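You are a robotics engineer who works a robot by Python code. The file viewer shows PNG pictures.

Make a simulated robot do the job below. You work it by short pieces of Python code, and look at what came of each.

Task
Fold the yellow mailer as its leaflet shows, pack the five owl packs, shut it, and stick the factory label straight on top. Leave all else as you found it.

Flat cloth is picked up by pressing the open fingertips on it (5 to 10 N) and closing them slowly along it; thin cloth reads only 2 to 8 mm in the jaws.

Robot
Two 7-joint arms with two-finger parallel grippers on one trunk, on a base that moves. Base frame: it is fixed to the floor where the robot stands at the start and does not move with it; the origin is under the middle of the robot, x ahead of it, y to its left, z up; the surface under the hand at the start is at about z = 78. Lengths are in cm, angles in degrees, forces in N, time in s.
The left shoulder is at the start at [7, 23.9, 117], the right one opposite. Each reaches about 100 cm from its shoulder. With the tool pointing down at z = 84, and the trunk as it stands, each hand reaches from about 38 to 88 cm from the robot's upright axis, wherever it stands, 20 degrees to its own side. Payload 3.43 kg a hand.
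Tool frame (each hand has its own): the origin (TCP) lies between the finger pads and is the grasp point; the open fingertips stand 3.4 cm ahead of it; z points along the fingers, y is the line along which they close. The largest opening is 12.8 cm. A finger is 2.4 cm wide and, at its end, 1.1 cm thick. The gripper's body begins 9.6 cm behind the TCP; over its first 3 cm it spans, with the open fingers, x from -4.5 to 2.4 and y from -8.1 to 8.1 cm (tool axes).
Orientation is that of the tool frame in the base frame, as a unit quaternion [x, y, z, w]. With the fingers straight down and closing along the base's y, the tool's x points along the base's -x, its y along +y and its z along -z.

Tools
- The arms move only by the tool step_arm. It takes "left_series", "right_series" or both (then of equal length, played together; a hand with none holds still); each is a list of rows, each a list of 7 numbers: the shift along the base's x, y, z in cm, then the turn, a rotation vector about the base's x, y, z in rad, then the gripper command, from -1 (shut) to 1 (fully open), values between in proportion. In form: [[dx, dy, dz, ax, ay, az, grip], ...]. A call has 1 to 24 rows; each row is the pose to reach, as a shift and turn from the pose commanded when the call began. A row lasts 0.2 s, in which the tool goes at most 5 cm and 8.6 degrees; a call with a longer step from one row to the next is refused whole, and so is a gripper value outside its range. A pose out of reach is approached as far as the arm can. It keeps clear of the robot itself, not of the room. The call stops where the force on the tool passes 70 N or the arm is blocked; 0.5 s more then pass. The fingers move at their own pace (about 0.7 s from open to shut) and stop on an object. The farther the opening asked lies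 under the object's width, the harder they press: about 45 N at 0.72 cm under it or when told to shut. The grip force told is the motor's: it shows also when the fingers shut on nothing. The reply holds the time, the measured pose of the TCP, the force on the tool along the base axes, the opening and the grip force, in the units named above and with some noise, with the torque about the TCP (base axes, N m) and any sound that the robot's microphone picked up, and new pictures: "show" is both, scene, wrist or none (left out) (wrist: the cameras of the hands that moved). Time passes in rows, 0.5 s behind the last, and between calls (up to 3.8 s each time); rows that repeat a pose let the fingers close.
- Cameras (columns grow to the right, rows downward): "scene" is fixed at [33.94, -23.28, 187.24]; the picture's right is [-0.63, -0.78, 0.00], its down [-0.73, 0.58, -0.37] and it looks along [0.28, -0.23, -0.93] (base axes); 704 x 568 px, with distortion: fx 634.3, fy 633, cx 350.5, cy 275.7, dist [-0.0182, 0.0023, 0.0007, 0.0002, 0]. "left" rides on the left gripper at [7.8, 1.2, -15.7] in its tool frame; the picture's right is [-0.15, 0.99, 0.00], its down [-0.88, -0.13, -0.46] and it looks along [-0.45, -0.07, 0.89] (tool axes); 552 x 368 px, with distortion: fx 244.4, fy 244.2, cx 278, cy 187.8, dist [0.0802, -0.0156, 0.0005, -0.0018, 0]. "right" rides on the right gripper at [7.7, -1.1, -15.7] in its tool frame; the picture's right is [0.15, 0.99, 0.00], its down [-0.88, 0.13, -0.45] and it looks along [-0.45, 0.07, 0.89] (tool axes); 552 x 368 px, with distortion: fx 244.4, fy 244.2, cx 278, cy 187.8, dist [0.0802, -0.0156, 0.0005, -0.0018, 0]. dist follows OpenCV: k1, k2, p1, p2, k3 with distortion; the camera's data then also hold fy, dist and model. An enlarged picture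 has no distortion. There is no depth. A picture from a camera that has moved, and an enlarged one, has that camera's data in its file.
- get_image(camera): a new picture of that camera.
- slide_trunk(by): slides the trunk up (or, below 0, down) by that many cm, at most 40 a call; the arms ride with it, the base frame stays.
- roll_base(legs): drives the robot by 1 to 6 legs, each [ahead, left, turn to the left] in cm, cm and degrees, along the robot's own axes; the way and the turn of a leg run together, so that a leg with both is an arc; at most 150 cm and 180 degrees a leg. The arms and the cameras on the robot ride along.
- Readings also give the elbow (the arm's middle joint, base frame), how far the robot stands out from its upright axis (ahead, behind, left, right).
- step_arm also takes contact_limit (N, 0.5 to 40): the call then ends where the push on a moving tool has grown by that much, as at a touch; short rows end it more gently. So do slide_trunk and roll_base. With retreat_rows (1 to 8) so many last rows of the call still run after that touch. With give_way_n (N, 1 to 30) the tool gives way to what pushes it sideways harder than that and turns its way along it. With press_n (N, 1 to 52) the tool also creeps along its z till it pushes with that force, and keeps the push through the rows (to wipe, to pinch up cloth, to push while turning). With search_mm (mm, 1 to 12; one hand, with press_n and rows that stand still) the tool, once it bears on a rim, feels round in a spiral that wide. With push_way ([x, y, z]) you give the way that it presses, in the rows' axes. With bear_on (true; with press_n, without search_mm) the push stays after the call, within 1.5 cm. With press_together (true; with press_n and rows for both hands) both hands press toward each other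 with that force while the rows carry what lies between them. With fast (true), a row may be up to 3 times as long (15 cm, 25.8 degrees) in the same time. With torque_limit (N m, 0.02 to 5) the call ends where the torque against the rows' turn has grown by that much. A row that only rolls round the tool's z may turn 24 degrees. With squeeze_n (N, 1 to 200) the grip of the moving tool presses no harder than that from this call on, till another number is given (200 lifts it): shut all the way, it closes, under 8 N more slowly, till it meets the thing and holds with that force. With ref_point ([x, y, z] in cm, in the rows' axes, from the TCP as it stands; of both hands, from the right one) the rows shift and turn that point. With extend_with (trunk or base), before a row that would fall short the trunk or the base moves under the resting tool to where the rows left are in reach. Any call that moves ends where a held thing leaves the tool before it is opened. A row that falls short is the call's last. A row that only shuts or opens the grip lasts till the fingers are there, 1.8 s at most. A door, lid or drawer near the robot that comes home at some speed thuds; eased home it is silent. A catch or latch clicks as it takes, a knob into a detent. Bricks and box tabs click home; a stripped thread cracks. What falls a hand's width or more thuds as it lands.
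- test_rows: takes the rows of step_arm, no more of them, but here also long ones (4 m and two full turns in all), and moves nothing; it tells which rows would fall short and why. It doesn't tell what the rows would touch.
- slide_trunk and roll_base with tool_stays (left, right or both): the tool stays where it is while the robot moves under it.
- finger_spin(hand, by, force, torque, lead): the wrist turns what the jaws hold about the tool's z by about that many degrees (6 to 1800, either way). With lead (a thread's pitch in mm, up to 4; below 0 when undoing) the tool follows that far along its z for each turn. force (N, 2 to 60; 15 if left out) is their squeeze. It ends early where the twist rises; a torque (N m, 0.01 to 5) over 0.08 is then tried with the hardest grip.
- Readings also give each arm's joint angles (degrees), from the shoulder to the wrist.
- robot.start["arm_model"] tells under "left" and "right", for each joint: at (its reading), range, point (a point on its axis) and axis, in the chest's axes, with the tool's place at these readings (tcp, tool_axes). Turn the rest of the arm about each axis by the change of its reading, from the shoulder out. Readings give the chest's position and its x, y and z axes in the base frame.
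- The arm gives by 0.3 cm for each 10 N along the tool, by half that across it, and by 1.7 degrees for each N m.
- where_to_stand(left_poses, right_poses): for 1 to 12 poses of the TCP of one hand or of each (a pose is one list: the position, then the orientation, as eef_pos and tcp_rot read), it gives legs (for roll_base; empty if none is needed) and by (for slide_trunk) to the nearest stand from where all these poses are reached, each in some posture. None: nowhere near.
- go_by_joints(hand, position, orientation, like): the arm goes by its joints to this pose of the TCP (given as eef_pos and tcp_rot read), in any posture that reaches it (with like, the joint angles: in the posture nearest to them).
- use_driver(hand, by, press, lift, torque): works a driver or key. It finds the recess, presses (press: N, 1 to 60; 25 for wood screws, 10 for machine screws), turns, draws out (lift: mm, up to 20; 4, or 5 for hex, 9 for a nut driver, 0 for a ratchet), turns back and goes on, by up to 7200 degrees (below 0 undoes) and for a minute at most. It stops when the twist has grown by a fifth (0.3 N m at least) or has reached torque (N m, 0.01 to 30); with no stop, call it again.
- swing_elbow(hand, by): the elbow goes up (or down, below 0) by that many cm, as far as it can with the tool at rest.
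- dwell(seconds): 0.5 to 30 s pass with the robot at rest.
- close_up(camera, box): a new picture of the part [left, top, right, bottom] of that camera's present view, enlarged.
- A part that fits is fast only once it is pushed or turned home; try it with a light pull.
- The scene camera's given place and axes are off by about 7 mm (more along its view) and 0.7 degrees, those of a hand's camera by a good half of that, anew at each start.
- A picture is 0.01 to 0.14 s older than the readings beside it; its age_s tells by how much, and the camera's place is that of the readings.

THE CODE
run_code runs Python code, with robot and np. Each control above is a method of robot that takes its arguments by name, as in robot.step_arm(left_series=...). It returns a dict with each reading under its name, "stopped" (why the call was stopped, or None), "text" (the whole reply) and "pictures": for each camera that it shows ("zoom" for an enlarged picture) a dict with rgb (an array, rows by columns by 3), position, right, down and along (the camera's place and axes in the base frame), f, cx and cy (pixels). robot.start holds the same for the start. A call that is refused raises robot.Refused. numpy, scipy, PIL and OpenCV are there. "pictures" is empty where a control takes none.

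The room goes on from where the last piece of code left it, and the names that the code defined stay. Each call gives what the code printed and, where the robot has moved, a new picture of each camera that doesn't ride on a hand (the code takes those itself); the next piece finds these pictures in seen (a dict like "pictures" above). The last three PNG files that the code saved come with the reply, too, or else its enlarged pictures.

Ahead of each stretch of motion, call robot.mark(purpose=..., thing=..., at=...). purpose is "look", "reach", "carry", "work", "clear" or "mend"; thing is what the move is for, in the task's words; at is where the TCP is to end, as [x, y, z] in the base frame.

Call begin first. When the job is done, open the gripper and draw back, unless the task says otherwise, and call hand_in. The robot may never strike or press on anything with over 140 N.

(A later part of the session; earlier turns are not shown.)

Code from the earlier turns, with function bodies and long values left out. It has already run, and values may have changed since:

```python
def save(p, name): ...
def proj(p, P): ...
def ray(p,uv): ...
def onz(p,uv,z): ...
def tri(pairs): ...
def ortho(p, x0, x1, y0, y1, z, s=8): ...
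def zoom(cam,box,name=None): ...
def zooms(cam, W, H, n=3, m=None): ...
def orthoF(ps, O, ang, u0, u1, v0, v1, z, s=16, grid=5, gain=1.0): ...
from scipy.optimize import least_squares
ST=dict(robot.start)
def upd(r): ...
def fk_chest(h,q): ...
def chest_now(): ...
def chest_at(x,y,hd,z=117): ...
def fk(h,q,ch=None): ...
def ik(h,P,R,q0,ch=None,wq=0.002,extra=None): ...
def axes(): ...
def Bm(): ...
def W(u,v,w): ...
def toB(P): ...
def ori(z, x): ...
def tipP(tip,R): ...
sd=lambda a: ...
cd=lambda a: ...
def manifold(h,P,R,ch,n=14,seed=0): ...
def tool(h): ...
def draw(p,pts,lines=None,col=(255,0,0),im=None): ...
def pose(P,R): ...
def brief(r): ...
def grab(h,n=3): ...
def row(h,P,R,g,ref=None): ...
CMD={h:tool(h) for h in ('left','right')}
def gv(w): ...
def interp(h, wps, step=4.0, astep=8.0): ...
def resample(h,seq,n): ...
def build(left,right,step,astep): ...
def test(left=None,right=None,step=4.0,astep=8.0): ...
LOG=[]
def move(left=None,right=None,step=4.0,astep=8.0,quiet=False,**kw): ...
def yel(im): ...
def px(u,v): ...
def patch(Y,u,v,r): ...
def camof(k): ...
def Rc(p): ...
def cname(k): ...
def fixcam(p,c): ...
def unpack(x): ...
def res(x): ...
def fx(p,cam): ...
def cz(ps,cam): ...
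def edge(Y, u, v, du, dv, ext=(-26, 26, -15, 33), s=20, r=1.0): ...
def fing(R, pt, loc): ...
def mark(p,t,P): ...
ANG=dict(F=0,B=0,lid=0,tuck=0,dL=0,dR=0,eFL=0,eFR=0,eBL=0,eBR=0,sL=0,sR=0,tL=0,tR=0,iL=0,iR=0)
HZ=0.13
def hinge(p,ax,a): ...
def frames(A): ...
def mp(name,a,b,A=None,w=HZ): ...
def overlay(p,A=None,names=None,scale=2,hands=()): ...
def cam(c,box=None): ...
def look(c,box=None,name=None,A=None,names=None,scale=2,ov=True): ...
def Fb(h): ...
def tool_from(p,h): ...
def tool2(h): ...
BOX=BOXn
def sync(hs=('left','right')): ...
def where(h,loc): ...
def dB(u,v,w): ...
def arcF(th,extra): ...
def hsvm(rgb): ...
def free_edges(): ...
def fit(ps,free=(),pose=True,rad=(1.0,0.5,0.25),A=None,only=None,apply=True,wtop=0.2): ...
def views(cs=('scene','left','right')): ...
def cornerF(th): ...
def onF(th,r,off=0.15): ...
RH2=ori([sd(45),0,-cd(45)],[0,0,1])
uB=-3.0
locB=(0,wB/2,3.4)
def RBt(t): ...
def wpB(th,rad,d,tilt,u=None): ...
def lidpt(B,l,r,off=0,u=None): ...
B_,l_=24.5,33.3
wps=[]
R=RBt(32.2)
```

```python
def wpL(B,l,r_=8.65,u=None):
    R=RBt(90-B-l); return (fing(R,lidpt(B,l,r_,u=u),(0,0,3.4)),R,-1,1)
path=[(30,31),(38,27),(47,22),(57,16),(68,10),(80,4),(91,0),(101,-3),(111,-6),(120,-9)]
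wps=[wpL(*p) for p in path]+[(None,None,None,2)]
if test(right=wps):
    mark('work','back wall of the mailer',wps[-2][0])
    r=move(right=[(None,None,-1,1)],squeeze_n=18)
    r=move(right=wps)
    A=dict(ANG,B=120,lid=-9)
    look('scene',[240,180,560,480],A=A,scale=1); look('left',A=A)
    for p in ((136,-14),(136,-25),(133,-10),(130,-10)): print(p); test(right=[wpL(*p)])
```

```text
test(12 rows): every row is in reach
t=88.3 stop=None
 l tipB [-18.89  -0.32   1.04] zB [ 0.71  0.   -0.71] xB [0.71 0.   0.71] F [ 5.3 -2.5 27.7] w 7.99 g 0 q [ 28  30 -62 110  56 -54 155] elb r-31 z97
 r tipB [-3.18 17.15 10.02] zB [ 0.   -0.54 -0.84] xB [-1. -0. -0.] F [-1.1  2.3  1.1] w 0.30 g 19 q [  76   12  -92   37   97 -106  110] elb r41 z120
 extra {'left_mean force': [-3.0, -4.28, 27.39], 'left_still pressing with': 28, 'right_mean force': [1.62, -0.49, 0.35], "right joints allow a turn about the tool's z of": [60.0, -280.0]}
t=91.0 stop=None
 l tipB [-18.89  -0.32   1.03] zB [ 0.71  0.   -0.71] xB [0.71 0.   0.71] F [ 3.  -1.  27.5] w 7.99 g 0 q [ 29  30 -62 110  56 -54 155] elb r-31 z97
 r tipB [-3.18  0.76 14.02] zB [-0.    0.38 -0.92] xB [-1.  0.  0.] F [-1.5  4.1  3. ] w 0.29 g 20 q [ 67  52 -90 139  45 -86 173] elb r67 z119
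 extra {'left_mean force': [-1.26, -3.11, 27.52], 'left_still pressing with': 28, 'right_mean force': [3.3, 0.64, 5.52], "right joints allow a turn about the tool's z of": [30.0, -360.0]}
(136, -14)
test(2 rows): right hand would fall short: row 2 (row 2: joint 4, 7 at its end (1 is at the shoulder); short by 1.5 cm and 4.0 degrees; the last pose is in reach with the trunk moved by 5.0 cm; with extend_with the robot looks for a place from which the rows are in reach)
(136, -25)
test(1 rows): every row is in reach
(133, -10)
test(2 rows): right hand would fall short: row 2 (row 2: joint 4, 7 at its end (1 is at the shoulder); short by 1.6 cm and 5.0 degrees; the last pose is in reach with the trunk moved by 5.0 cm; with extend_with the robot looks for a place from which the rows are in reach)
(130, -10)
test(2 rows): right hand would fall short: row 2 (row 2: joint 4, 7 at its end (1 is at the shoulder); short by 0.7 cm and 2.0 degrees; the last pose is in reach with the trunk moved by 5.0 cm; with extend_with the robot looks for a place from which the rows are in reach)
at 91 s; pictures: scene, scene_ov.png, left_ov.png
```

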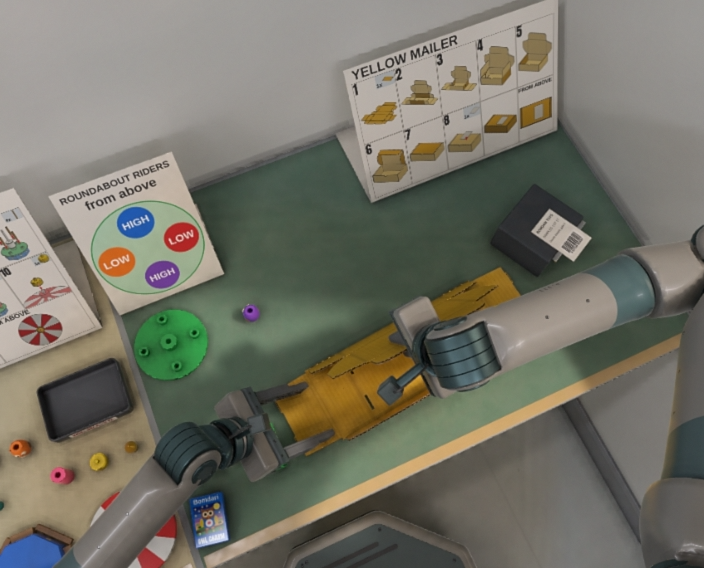

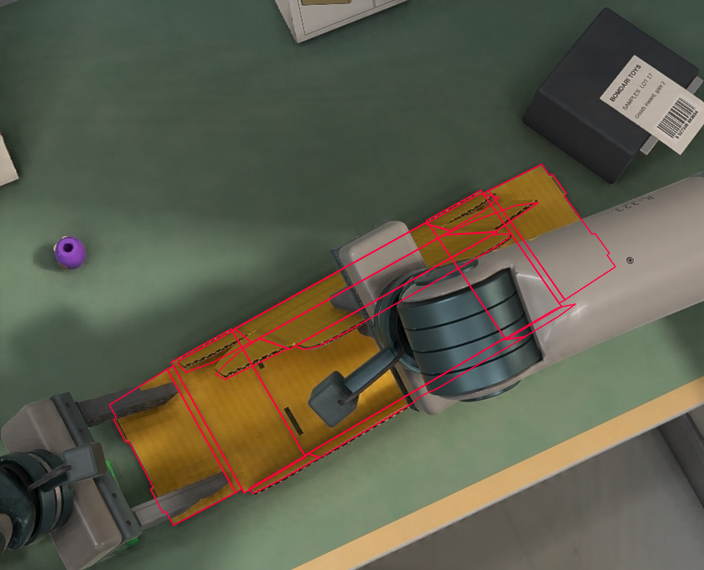

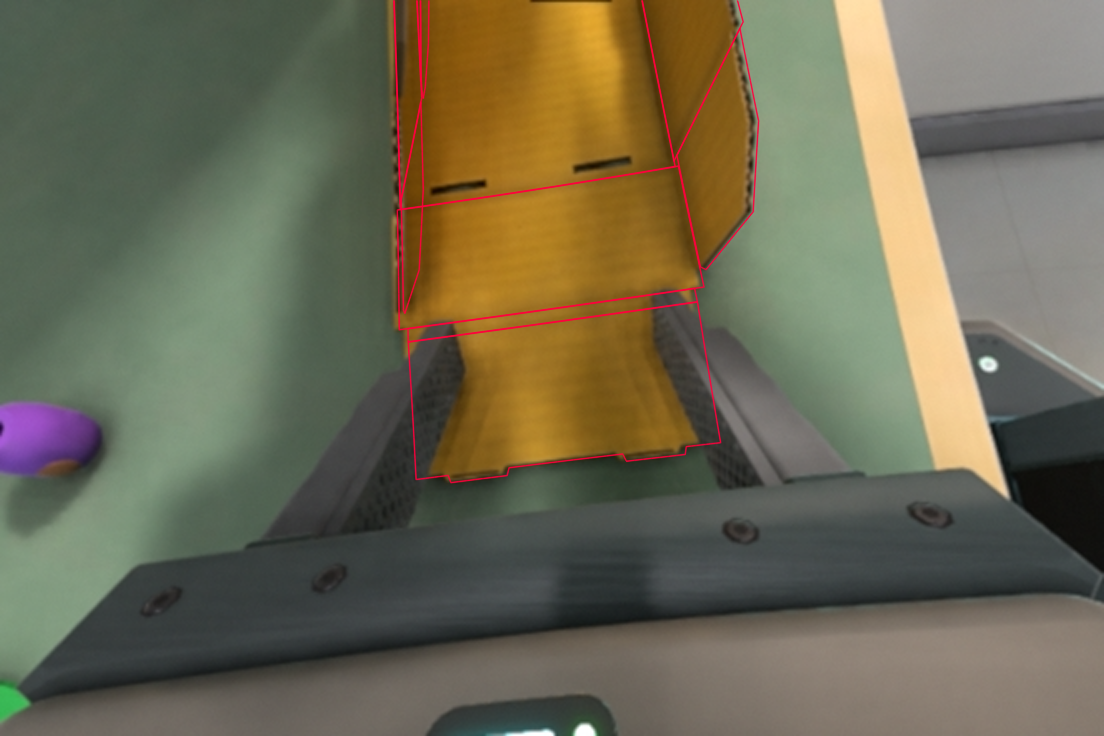

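```python
wps=[wpL(*p) for p in ((127,-16),(134,-23),(140,-29))]+[(None,None,None,2)]
back=[wpL(*p) for p in ((128,-22),(114,-15),(100,-8),(87,-2),(76,3))]
if test(right=wps+back):
    mark('work','back wall of the mailer',wps[-2][0])
    r=move(right=wps)
    look('left',A=dict(ANG,B=140,lid=-29),name='a.png')
    r=move(right=back)
    mark('clear','lid of the mailer',CMD['right'][0])
    r=move(right=[(None,None,gv(7),1)],squeeze_n=200)
    ps=views(); fit(ps,free=['B','lid','F'],A=dict(ANG,B=74,lid=3,tuck=0),rad=(1.5,1.0,0.6,0.3))
    look('scene',[240,180,560,480],scale=1); look('left')
```

```text
test(10 rows): every row is in reach
t=92.0 stop=None
 l tipB [-18.89  -0.32   1.03] zB [ 0.71  0.   -0.71] xB [0.71 0.   0.71] F [ 4.8 -0.  26.9] w 7.99 g 0 q [ 29  30 -62 110  56 -54 155] elb r-31 z97
 r tipB [-3.28 -1.14 12.7 ] zB [-0.01  0.38 -0.92] xB [-1.   -0.    0.01] F [-2.5  1.7  6.9] w 0.28 g 20 q [ 62  53 -88 141  41 -87 173] elb r68 z117
 extra {'left_mean force': [-0.78, -3.55, 26.86], 'left_still pressing with': 28, 'right_mean force': [1.11, 0.97, 7.98], "right joints allow a turn about the tool's z of": [30.0, -360.0]}
t=93.8 stop=None
 l tipB [-18.88  -0.31   1.04] zB [ 0.71  0.   -0.71] xB [0.71 0.   0.71] F [ 4.9 -0.1 26.2] w 7.99 g 0 q [ 29  30 -62 110  56 -55 155] elb r-31 z97
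 r tipB [-3.22  9.81 14.87] zB [-0.   -0.2  -0.98] xB [-1. -0.  0.] F [-2.1  1.2  2.5] w 0.25 g 19 q [ 74  36 -82  96  86 -96 143] elb r58 z121
 extra {'left_still pressing with': 28, "right joints allow a turn about the tool's z of": [30.0, -310.0]}
t=94.8 stop=None
 l tipB [-18.89  -0.31   1.03] zB [ 0.71  0.   -0.71] xB [0.71 0.   0.71] F [ 2.8 -0.3 27.2] w 7.99 g 0 q [ 29  30 -62 110  56 -55 155] elb r-31 z97
 r tipB [-3.14  9.79 14.74] zB [-0.   -0.19 -0.98] xB [-1.  0. -0.] F [-0.4 -0.8 -0.5] w 6.97 g 0 q [ 74  36 -82  96  86 -96 143] elb r58 z121
 extra {'left_mean force': [-1.5, -3.47, 26.88], 'left_still pressing with': 28, 'right_mean force': [0.24, 0.18, 0.42], "right joints allow a turn about the tool's z of": [30.0, -310.0]}
fit shift [-0.01 -0.02 -0.09] {'B': np.float64(71.7), 'lid': np.float64(-1.0), 'F': np.float64(78.0)} n 167 med 0.05
at 95 s; pictures: scene, a.png, scene_ov.png, left_ov.png
```

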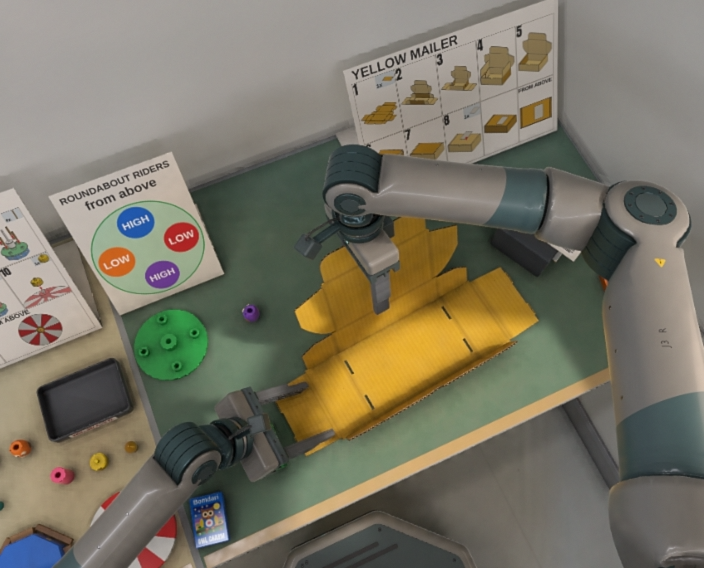

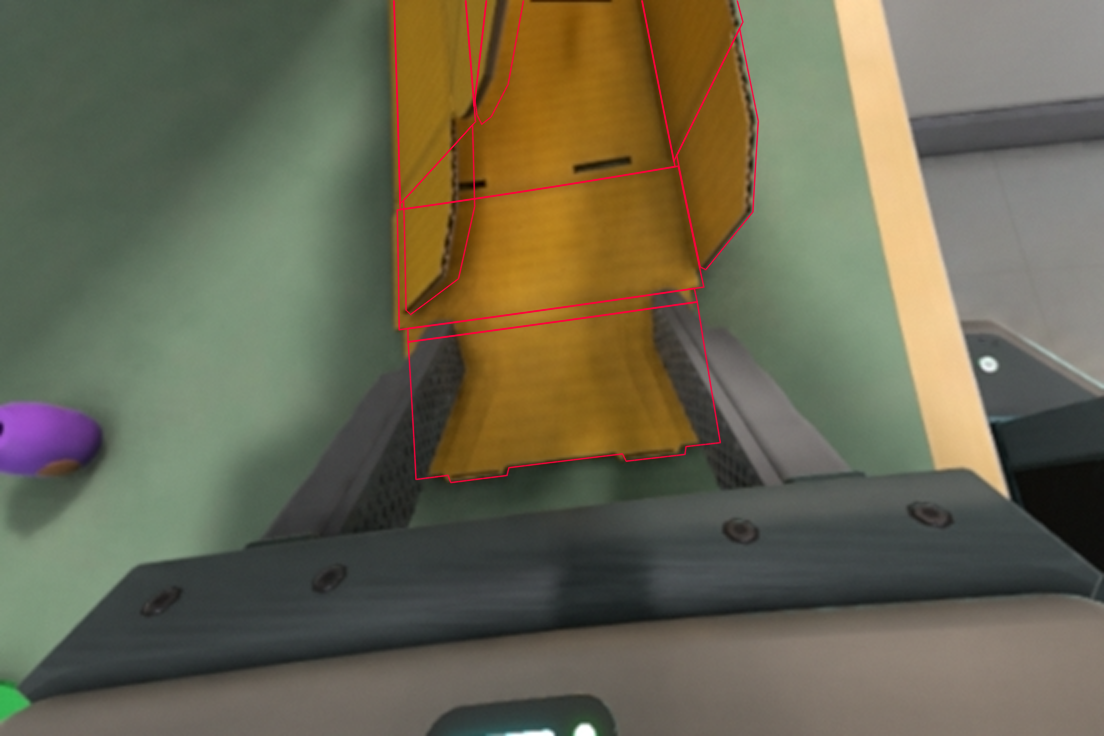

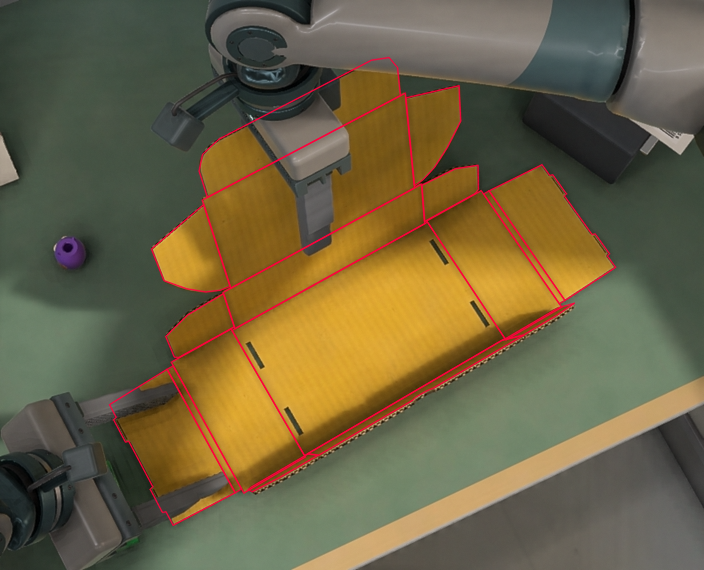

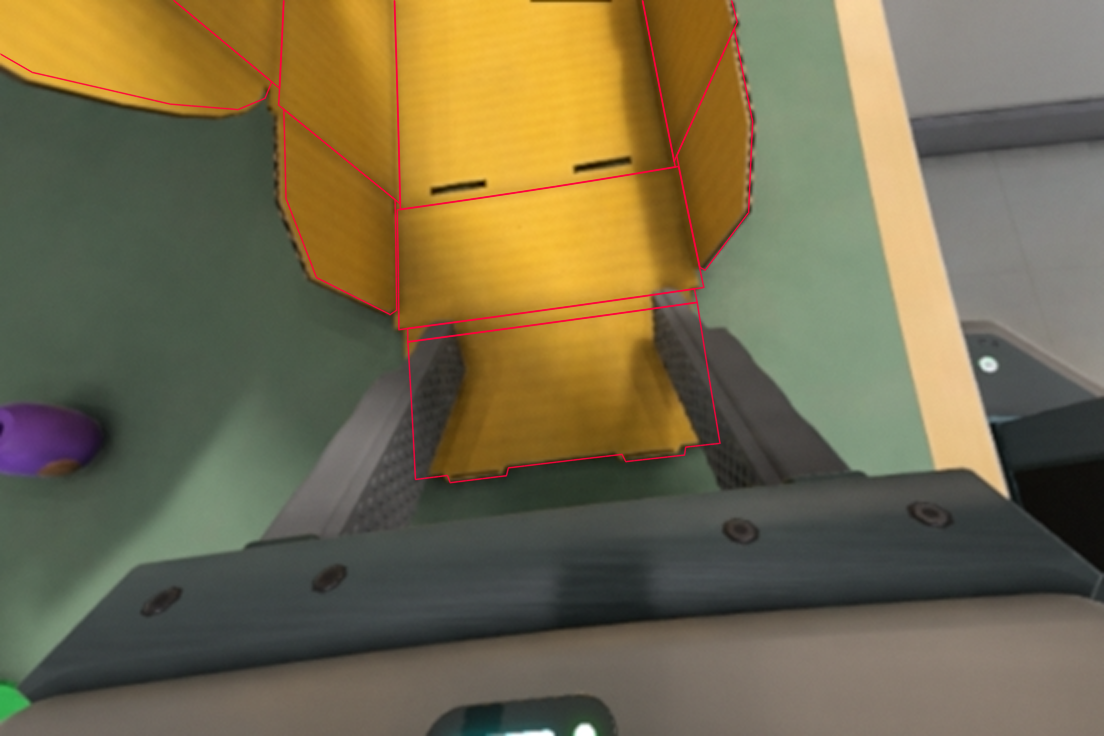

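```python
ANG.update(F=76)
mark('reach','right ears of the mailer',CMD['right'][0])
r=upd(robot.roll_base(legs=[[-5,8.5,0]],tool_stays='both')); sync(); brief(r); print(ST['robot x, y, heading'])
ps=views(); fit(ps,free=['B','lid'],rad=(1.0,0.6,0.3))
def Rl(g,b,xd=(-1,0,0)):
    # lean g deg to the right (wrist to +u), b deg toward the robot (wrist to -v)
    return ori([-np.tan(np.radians(g)),np.tan(np.radians(b)),-1],xd)
TIP=(0,0,3.4)
def T(pt,R,g=None,n=1,loc=TIP): return (fing(R,pt,loc),R,g,n)
SH=gv(0.0)
Rr=[T((8,10.3,15),Rl(0,-11),gv(7)),T((17.5,10.6,14.5),Rl(8,-8),gv(7)),T((19.5,10.6,11),Rl(16,-3),gv(2)),T((17.4,10.4,6),Rl(22,0),SH),T((15.5,10.3,1.7),Rl(22,0),SH,2)]
RH=ori([sd(55),0,-cd(55)],[0,0,1]); PH=fing(RH,(-7.5,0,0.3),(-1.2,0,3.4))
L=[(CMD['left'][0]+dB(1,0,2),RH2,gv(7)),(PH+dB(-3,0,2.2),RH,gv(5)),(PH+dB(0,0,0.3),RH,gv(5),2)]
test(left=L,right=Rr)
```

```text
t=97.6 stop=None
 l tipB [-19.03  -0.41   1.14] zB [ 0.7   0.01 -0.71] xB [0.71 0.01 0.7 ] F [ 0.  -3.1 28. ] w 7.99 g 0 q [ 34  18 -63  98  55 -56 156] elb r-31 z96
 r tipB [-3.16  9.79 14.74] zB [ 0.   -0.19 -0.98] xB [-1.  0. -0.] F [-0.2 -0.  -0.4] w 6.97 g 0 q [ 75  40 -81  84  85 -97 128] elb r52 z121
 extra {'left_still pressing with': 28}
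[6.66, -4.36, -15.4]
fit shift [-0.11  0.13  0.54] {'B': np.float64(72.0), 'lid': np.float64(-1.1)} n 175 med 0.05
test(12 rows): every row is in reach
at 98 s; pictures: scene, 541_zoom.png, 542_zoom.png, 543_zoom.png
```

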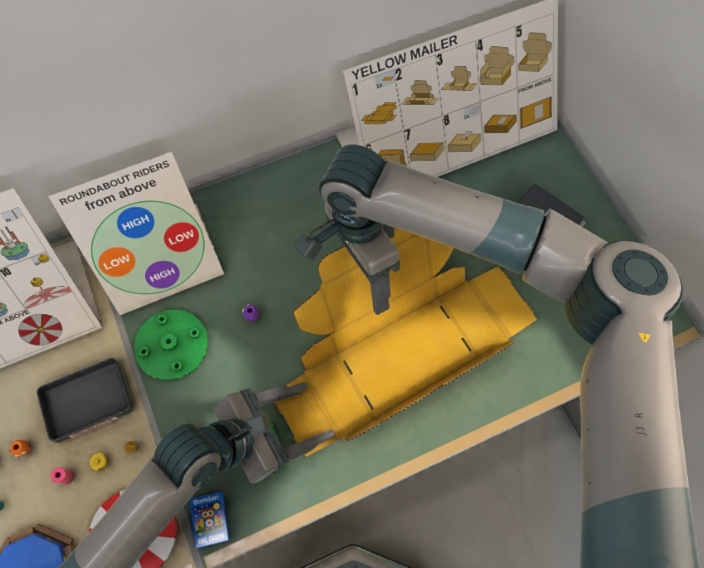

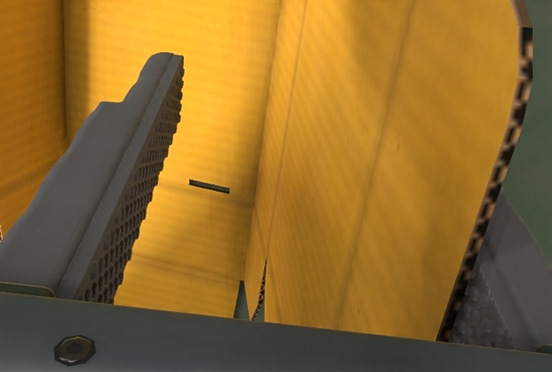

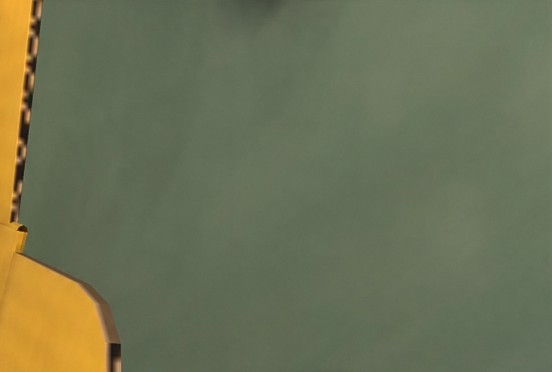

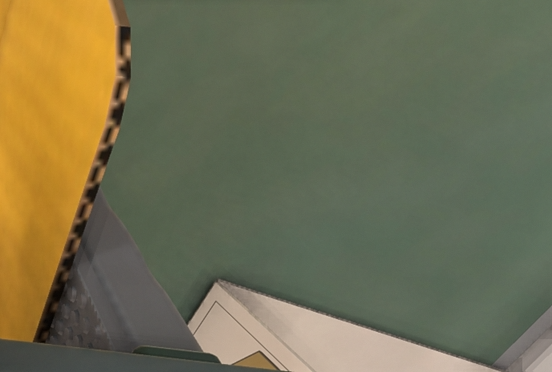

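```python
mark('reach','back right ear of the mailer',fing(Rl(22,0),(15.5,10.3,1.7),TIP))
r=move(right=[T((0,12.2,14.7),Rl(0,-12),gv(7)),T((18,12.2,14.5),Rl(8,-8),gv(7))],quiet=True)
ps=views(); fit(ps,free=['B','lid'],rad=(1.5,1.0,0.6,0.3))
vb=6.65+4.7*cd(ANG['B'])+2.1; print(vb)
Rr=[T((19.8,11.5,11),Rl(16,-3),gv(2)),T((17.5,vb+0.2,6),Rl(22,0),SH),T((15.5,vb,1.7),Rl(22,0),SH,2)]
RH=ori([sd(55),0,-cd(55)],[0,0,1]); PH=fing(RH,(-7.5,0,0.3),(-1.2,0,3.4))
L=[(CMD['left'][0]+dB(1,0,2),RH2,gv(7)),(PH+dB(-3,0,2.2),RH,gv(5)),(PH+dB(0,0,0.3),RH,gv(5),2)]
if test(left=L,right=Rr) and ANG['B']>60:
    r=move(left=L,right=Rr,quiet=True)
    mark('work','yellow mailer',PH)
    r=move(left=[(CMD['left'][0],None,None,3)],press_n=26,push_way=[0,0,-1],bear_on=True)
    look('scene',[280,180,560,480],scale=1); look('left'); look('right')
```

```text
fit shift [0.   0.04 0.08] {'B': np.float64(62.2), 'lid': np.float64(-2.2)} n 252 med 0.059
10.941651116059825
test(6 rows): every row is in reach
t=101.5 stop=None
 l tipB [-18.67  -0.12   1.12] zB [ 0.72  0.   -0.7 ] xB [0.7  0.   0.72] F [ 0.  -0.7 23.8] w 5.03 g 0 q [ 33  18 -63  98  55 -55 155] elb r-31 z96
 r tipB [18.07 12.2  14.32] zB [-0.15 -0.13 -0.98] xB [-0.99  0.02  0.14] F [-0.5  0.2 -0.5] w 1.97 g 0 q [ 74  47 -76  55  88 -93  90] elb r57 z122
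 extra {'left_mean force': [-0.01, 1.26, 13.8], 'left_still pressing with': 26, 'right_mean force': [-0.08, -0.16, 0.08], "left joints allow a turn about the tool's z of": [360.0, -40.0], 'stops so far': '1, the hardest at 115 N'}
at 102 s; hardest force stop 115 N; pictures: scene, scene_ov.png, left_ov.png, right_ov.png
```

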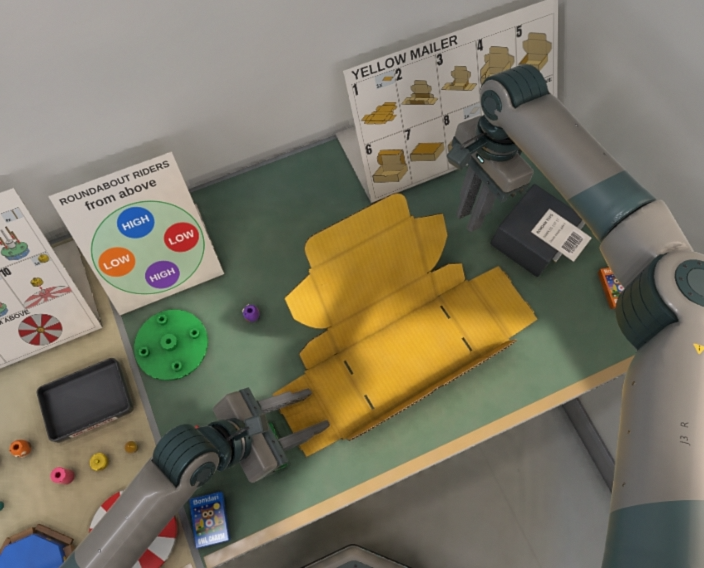

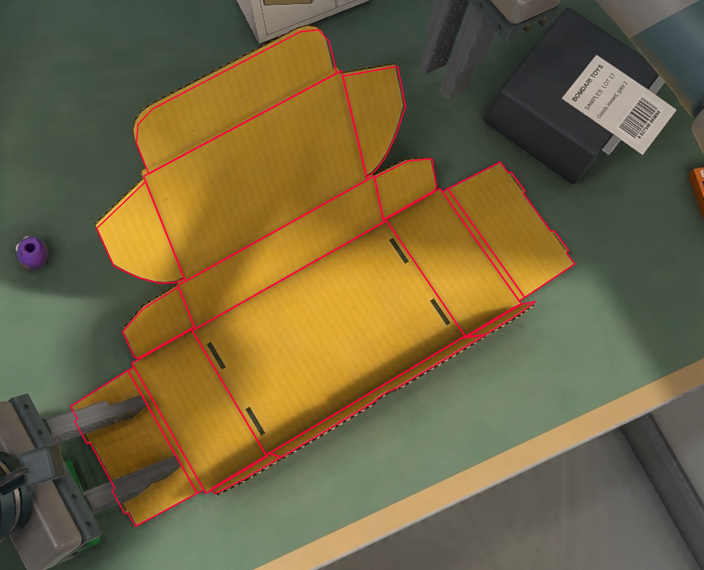

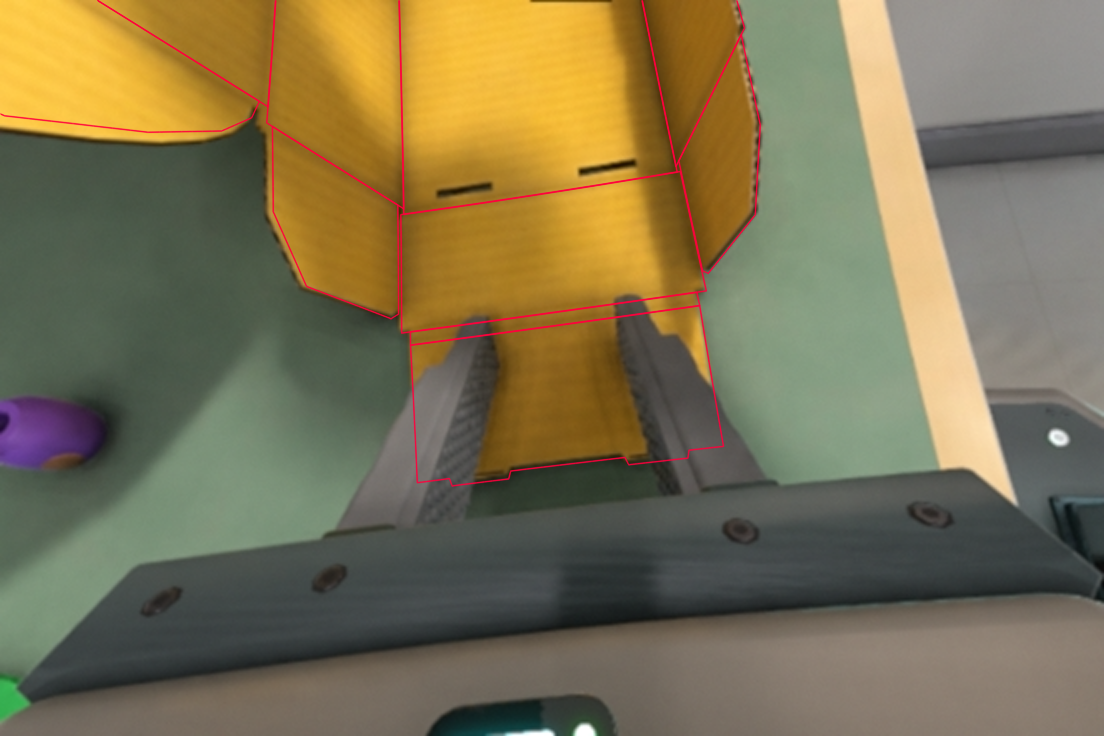

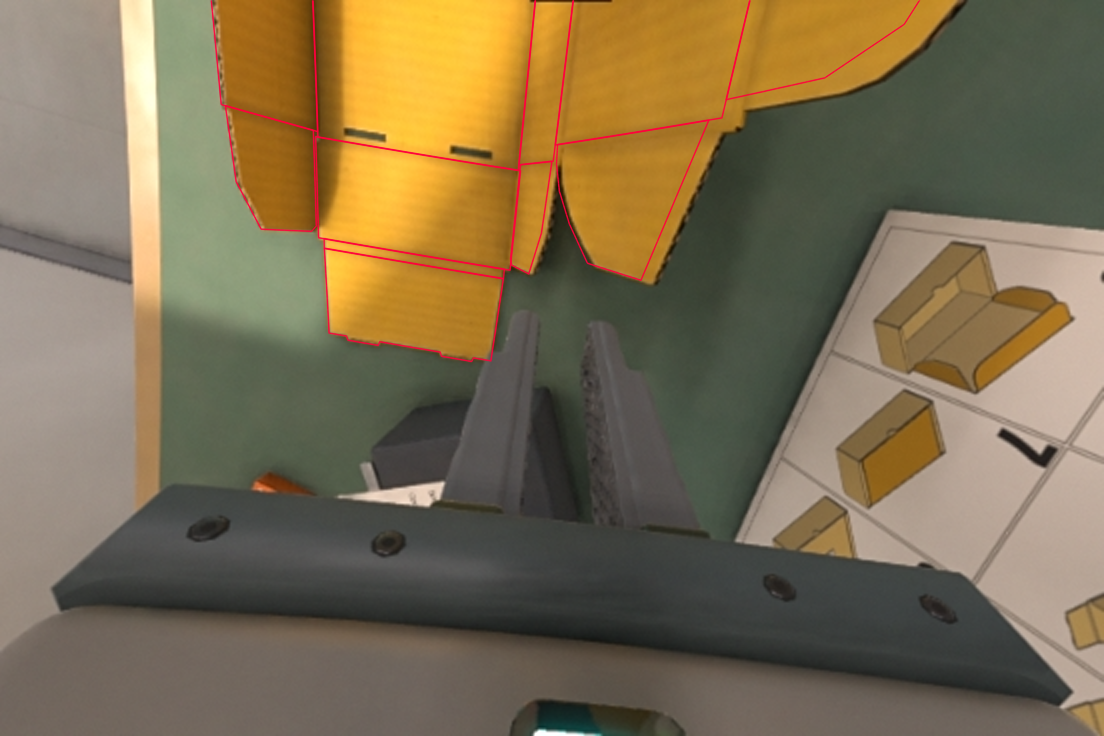

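```python
print(LOG[-3]); print('-----'); print(LOG[-2])
for w in L: print(toB(w[0]), toB(w[0]+3.4*w[1][:,2]))
```

```text
clock: 99.5
left_eef_pos: [52.08, -28.82, 81.55]
left_tcp_rot: [-0.604, 0.701, -0.248, -0.288]
left_contact_force: [-4.0, 2.1, 29.6]
left_still pressing with: 28
left_moment: [-0.41, 0.17, 0.01]
left_gripper_width: 7.99
left_grip_force: 0.0
left_joint angles: [33.7, 17.6, -63.2, 98.2, 54.6, -56.2, 156.0]
left_elbow: [45.68, 20.53, 96.35]
right_eef_pos: [58.87, -70.18, 95.79]
right_tcp_rot: [0.758, 0.644, 0.008, -0.097]
right_contact_force: [0.1, -0.1, 0.3]
right_moment: [0.03, 0.0, 0.01]
right_gripper_width: 6.96
right_grip_force: 0.1
right_joint angles: [74.3, 47.2, -76.4, 54.8, 88.3, -93.2, 90.7]
right_elbow: [28.79, -65.48, 122.31]
right joints allow a turn about the tool's z of: [80.0, -260.0]
trunk travel left (down, up): [-78.2, 15.8]
robot x, y, heading: [6.67, -4.37, -15.4]
stands out: [76.6, 29.9, 41.7, 60.9]
chest position: [6.67, -4.51, 130.2]
chest axes: [[0.9648, -0.2629, -0.0014], [0.2629, 0.9648, 0.0007], [0.0012, -0.0011, 1.0]]
-----
clock: 100.2
left_eef_pos: [52.26, -28.82, 81.62]
left_tcp_rot: [-0.604, 0.7, -0.248, -0.289]
left_contact_force: [-0.9, 0.0, 2.8]
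left_moment: [-0.09, 0.0, -0.01]
left_gripper_width: 7.34
left_grip_force: 0.0
left_joint angles: [33.5, 17.8, -62.9, 98.7, 54.5, -56.4, 156.1]
left_elbow: [45.77, 20.44, 96.31]
right_eef_pos: [59.11, -70.16, 95.56]
right_tcp_rot: [0.758, 0.645, 0.013, -0.098]
right_contact_force: [-0.4, 0.2, -0.9]
right_moment: [-0.06, 0.0, 0.01]
right_gripper_width: 1.97
right_grip_force: 0.0
right_joint angles: [73.9, 47.5, -75.6, 55.2, 88.2, -93.1, 90.6]
right_elbow: [28.73, -65.61, 121.94]
left joints allow a turn about the tool's z of: [360.0, -40.0]
right joints allow a turn about the tool's z of: [80.0, -260.0]
trunk travel left (down, up): [-78.2, 15.8]
robot x, y, heading: [6.67, -4.38, -15.5]
stands out: [76.7, 29.9, 41.8, 61.1]
chest position: [7.14, -4.73, 130.11]
chest axes: [[0.9648, -0.2631, -0.004], [0.2631, 0.9648, 0.0009], [0.0037, -0.0019, 1.0]]
stops so far: 1, the hardest at 115 N
stopped in row 2 (left hand): the force on the tool passed its limit at 115 N (the readings are from after the stop); the commanded pose is now the measured one
[-20.084  -0.36    5.441] [-17.68   -0.348   3.037]
[-12.597   0.      5.433] [-9.812  0.     3.483]
[-9.597  0.     3.533] [-6.812  0.     1.583]
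at 102 s; pictures: none, as the robot has not moved
```

```python
sync(); ANG.update(B=60,lid=-2)
app=[T((19.5,11.8,10.5),Rl(16,-3),gv(0.5)),T((17.5,11.4,6),Rl(22,0),SH),T((15.4,11.2,2.0),Rl(22,0),SH,2)]
sw=[T((15.3,8.0,1.7),Rl(22,0),n=2),T((15.1,6.0,1.5),Rl(22,3)),T((14.4,4.3,1.3),Rl(20,9)),T((13.2,3.2,1.15),Rl(14,13)),T((11.7,2.7,1.0),Rl(7,13)),T((9.8,2.5,0.9),Rl(0,10)),T((8.5,3.3,0.85),Rl(0,8)),(None,None,None,2)]
if test(right=app+sw):
    mark('reach','back right ear of the mailer',app[-1][0])
    r=move(right=app,quiet=True); print(Fb('right'),r['stopped'])
    if not r['stopped']:
        mark('work','back right ear of the mailer',sw[-2][0])
        r=move(right=sw)
        A=dict(ANG,eBR=138,B=57)
        look('scene',[340,220,520,400],A=A,scale=1); look('right',A=A); look('left',[200,0,400,133],A=A)
```

```text
test(16 rows): every row is in reach
[-0.069 -0.213  0.5  ] None
t=105.6 stop=None
 l tipB [-18.64  -0.06   1.12] zB [ 0.72  0.   -0.7 ] xB [0.7  0.   0.72] F [-0.4 -0.2 26.3] w 5.03 g 0 q [ 33  18 -62  98  56 -55 154] elb r-31 z96
 r tipB [8.43 3.35 0.91] zB [ 0.    0.14 -0.99] xB [-1. -0. -0.] F [ 0.2  0.3 -0.5] w 0.00 g 35 q [ 52  60 -76  99  63 -68 125] elb r62 z116
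 extra {'left_mean force': [-0.22, 0.25, 26.47], 'left_still pressing with': 26, 'right_mean force': [-0.13, -0.93, -0.2], "right joints allow a turn about the tool's z of": [50.0, -300.0], 'stops so far': '1, the hardest at 115 N'}
at 106 s; pictures: scene, scene_ov.png, right_ov.png, left_ov.png
```

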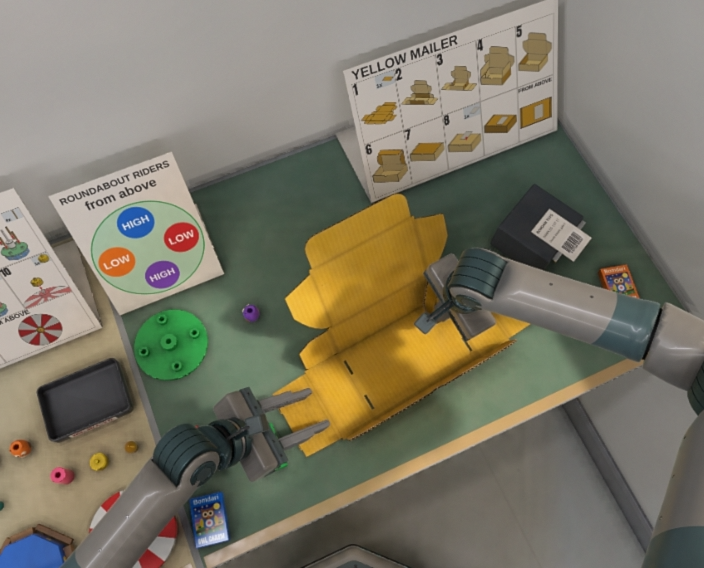

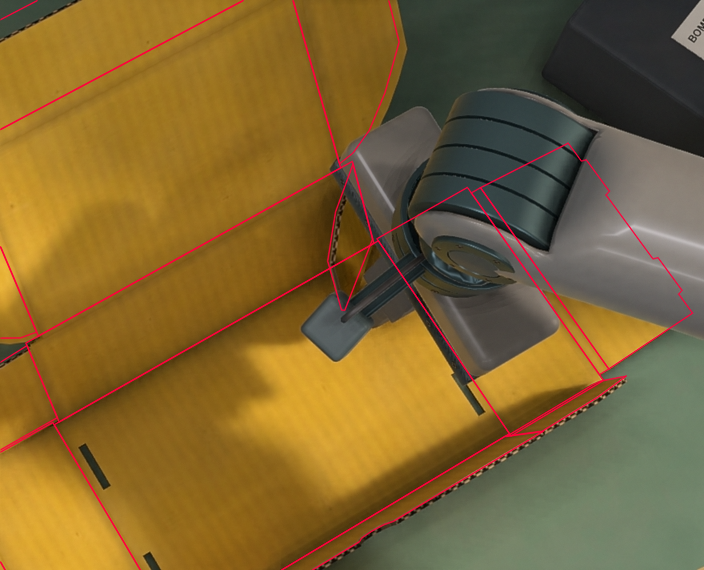

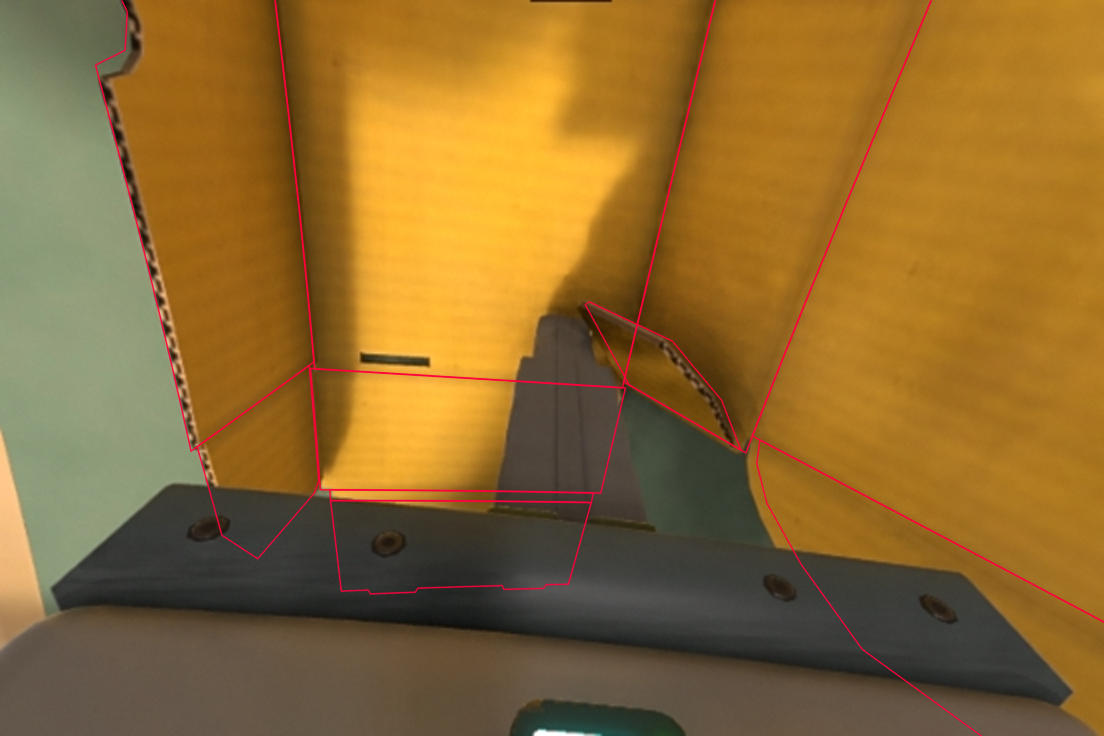

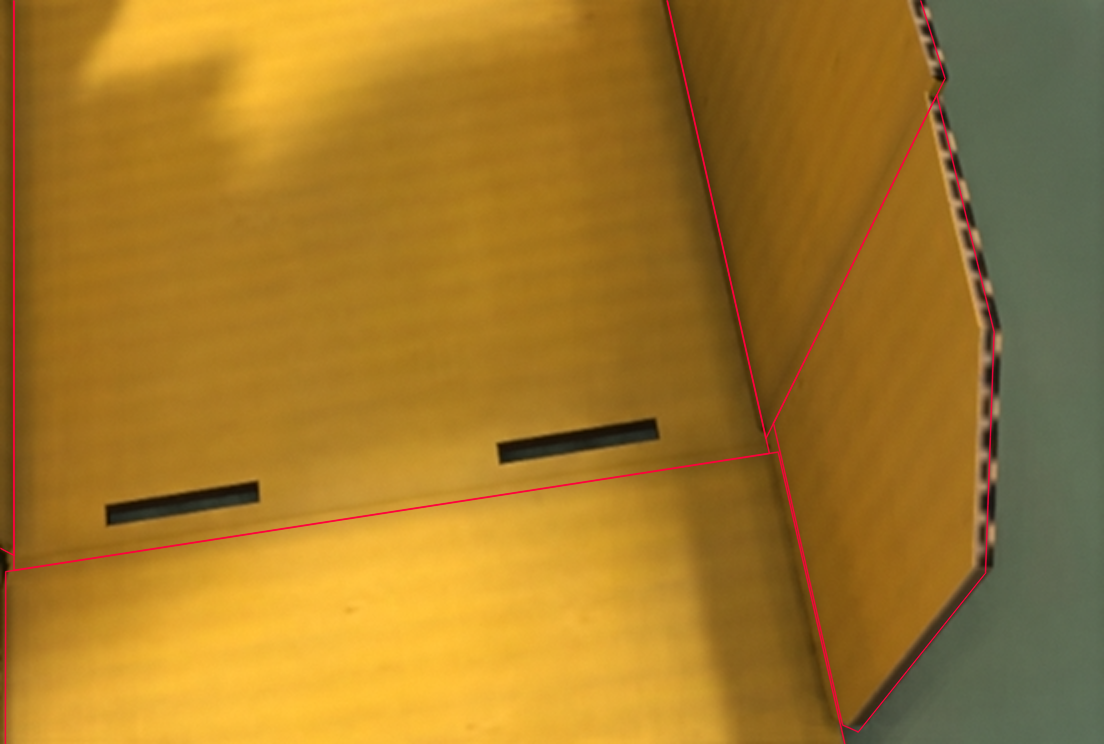

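```python
r=move(right=[T((7.7,4.25,0.85),Rl(0,8),n=2),(None,None,None,2)])
A=dict(ANG,eBR=156,B=57)
look('right',[230,100,430,233],A=A); look('scene',[280,180,560,480],A=A,scale=1)
```

```text
t=106.6 stop=None
 l tipB [-18.64  -0.06   1.12] zB [ 0.72  0.   -0.7 ] xB [0.7  0.   0.72] F [ 0.1 -0.2 26.4] w 5.03 g 0 q [ 33  18 -62  98  56 -55 154] elb r-31 z96
 r tipB [7.76 4.25 0.92] zB [ 0.    0.14 -0.99] xB [-1. -0. -0.] F [ 0.8 -0.9 -1. ] w 0.00 g 35 q [ 53  58 -76  98  63 -69 125] elb r61 z115
 extra {'left_mean force': [0.06, 0.06, 26.87], 'left_still pressing with': 26, 'right_mean force': [-1.06, -1.11, 0.04], "right joints allow a turn about the tool's z of": [50.0, -300.0], 'stops so far': '1, the hardest at 115 N'}
at 107 s; pictures: scene, right_ov.png, scene_ov.png
```

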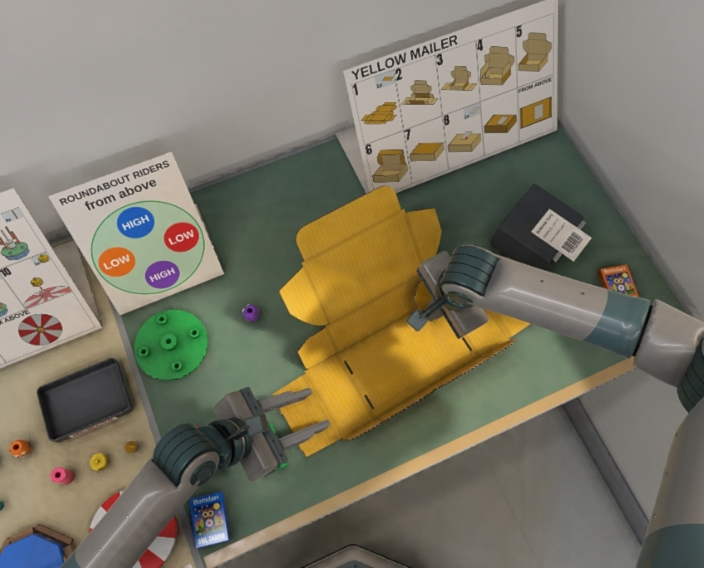

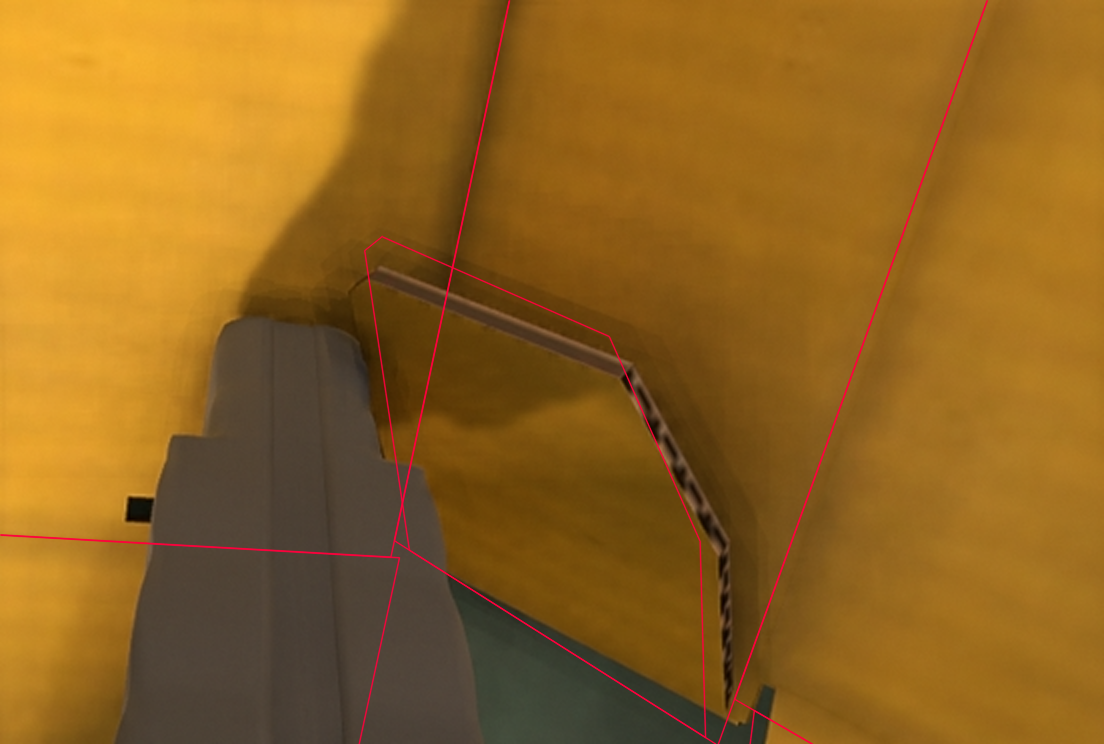

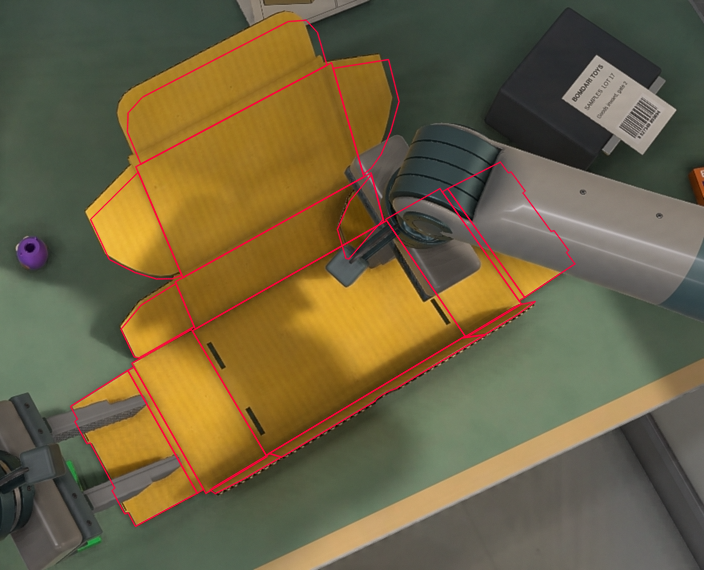

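```python
def pick(obs,free,A=None,pose=False):
    # obs: (cam pic, panel, a, b, (px,py) in the 2x picture)
    A=dict(A or ANG); O0=BOX['O'].copy(); a0=BOX['ang']; B0=Bm()
    def f(x):
        AA=dict(A); AA.update(zip(free,x[3:])); T_=frames(AA); a=np.radians(a0+x[2]); M=np.array([[np.sin(a),np.cos(a),0],[-np.cos(a),np.sin(a),0],[0,0,1]]); O=O0+B0@np.array([x[0],x[1],0]); out=[]
        for p,n,a_,b_,uv in obs:
            X=O+M@(T_[n]@np.array([a_,b_,HZ,1]))[:3]; out+=list((proj(p,X)-(np.array(uv)+.5)/2+.5)*((X-p['position'])@p['along'])/p['f'])
        return np.r_[out,x[:3]*(0.02 if pose else 100)]
    s=least_squares(f,np.r_[0,0,0,[A[n] for n in free]].astype(float)); print('pick',s.x[:3].round(2),dict(zip(free,s.x[3:].round(1))),'res',abs(f(s.x)).max().round(2))
    return s.x
p=cam('right',[230,100,430,233])
pick([(p,'eBR',16.77,11.15,(628,372)),(p,'eBR',14.25,12.5,(724,551)),(p,'eBR',10.53,12.75,(735,715)),(p,'eBR',16.77,7.4,(378,272))],['B','eBR'],A=dict(ANG,eBR=150))
```

```text
pick [-0.  0.  0.] {'B': np.float64(49.4), 'eBR': np.float64(149.9)} res 0.05
at 107 s; pictures: 584_zoom.png
```

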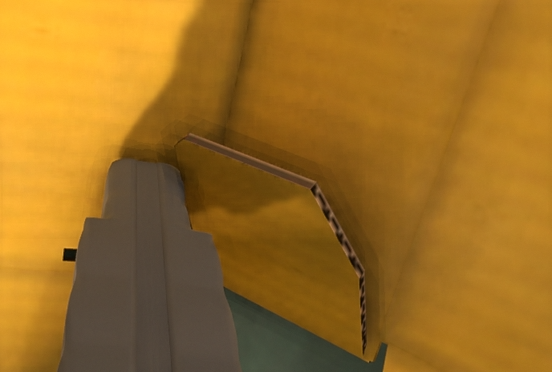

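```python
R0v=Rl(0,0)
out=[T((9.0,2.6,1.0),Rl(0,9)),T((11.5,1.2,1.5),Rl(0,9)),T((14.5,-0.5,3.5),Rl(0,6)),T((17.5,-3.5,6.5),Rl(0,3)),T((17.5,-8,7.5),R0v),T((15.8,-10.3,5),R0v),T((15.3,-9.8,1.6),R0v)]
sw=[T((15.2,-7.6,1.2),R0v,n=2),T((15.0,-5.8,1.0),R0v),T((14.4,-4.2,0.9),R0v),T((13.2,-3.0,0.8),R0v),T((11.7,-2.4,0.75),R0v),T((9.8,-2.2,0.7),R0v),T((8.5,-2.8,0.7),R0v),T((7.8,-3.65,0.7),R0v),(None,None,None,2)]
if test(right=out+sw):
    mark('reach','front right ear of the mailer',out[-1][0])
    r=move(right=out)
    if not r['stopped']:
        look('scene',[340,220,520,400],A=dict(ANG,eBR=76),scale=1,name='a.png')
        mark('work','front right ear of the mailer',sw[-2][0])
        r=move(right=sw)
        A=dict(ANG,eBR=76,eFR=150,F=71)
        look('right',A=A)
```

```text
test(20 rows): every row is in reach
t=109.1 stop=None
 l tipB [-18.64  -0.05   1.12] zB [ 0.72  0.01 -0.7 ] xB [0.7  0.   0.72] F [ 0.4  0.3 25.7] w 5.03 g 0 q [ 33  18 -62  98  56 -55 154] elb r-31 z96
 r tipB [15.17 -9.74  1.66] zB [ 0.  0. -1.] xB [-1.  0.  0.] F [ 0.8  0.5 -0.5] w 0.00 g 35 q [ 49  74 -78 108  70 -67 120] elb r67 z121
 extra {'left_still pressing with': 26, "right joints allow a turn about the tool's z of": [50.0, -290.0], 'stops so far': '1, the hardest at 115 N'}
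t=111.5 stop=None
 l tipB [-19.03   0.     1.1 ] zB [ 0.72  0.   -0.7 ] xB [0.7  0.01 0.72] F [-4.9 -0.3 26.1] w 5.03 g 0 q [ 33  18 -62  98  56 -56 155] elb r-31 z96
 r tipB [ 7.59 -3.51  0.79] zB [ 0.  0. -1.] xB [-1. -0. -0.] F [-1.3  1.9  0.1] w 0.00 g 35 q [ 50  62 -76 105  67 -74 127] elb r63 z116
 extra {'left_mean force': [0.25, 4.03, 27.05], 'left_still pressing with': 26, 'right_mean force': [0.6, -0.69, 0.32], "right joints allow a turn about the tool's z of": [50.0, -300.0], 'stops so far': '1, the hardest at 115 N'}
at 112 s; pictures: scene, a.png, right_ov.png
```

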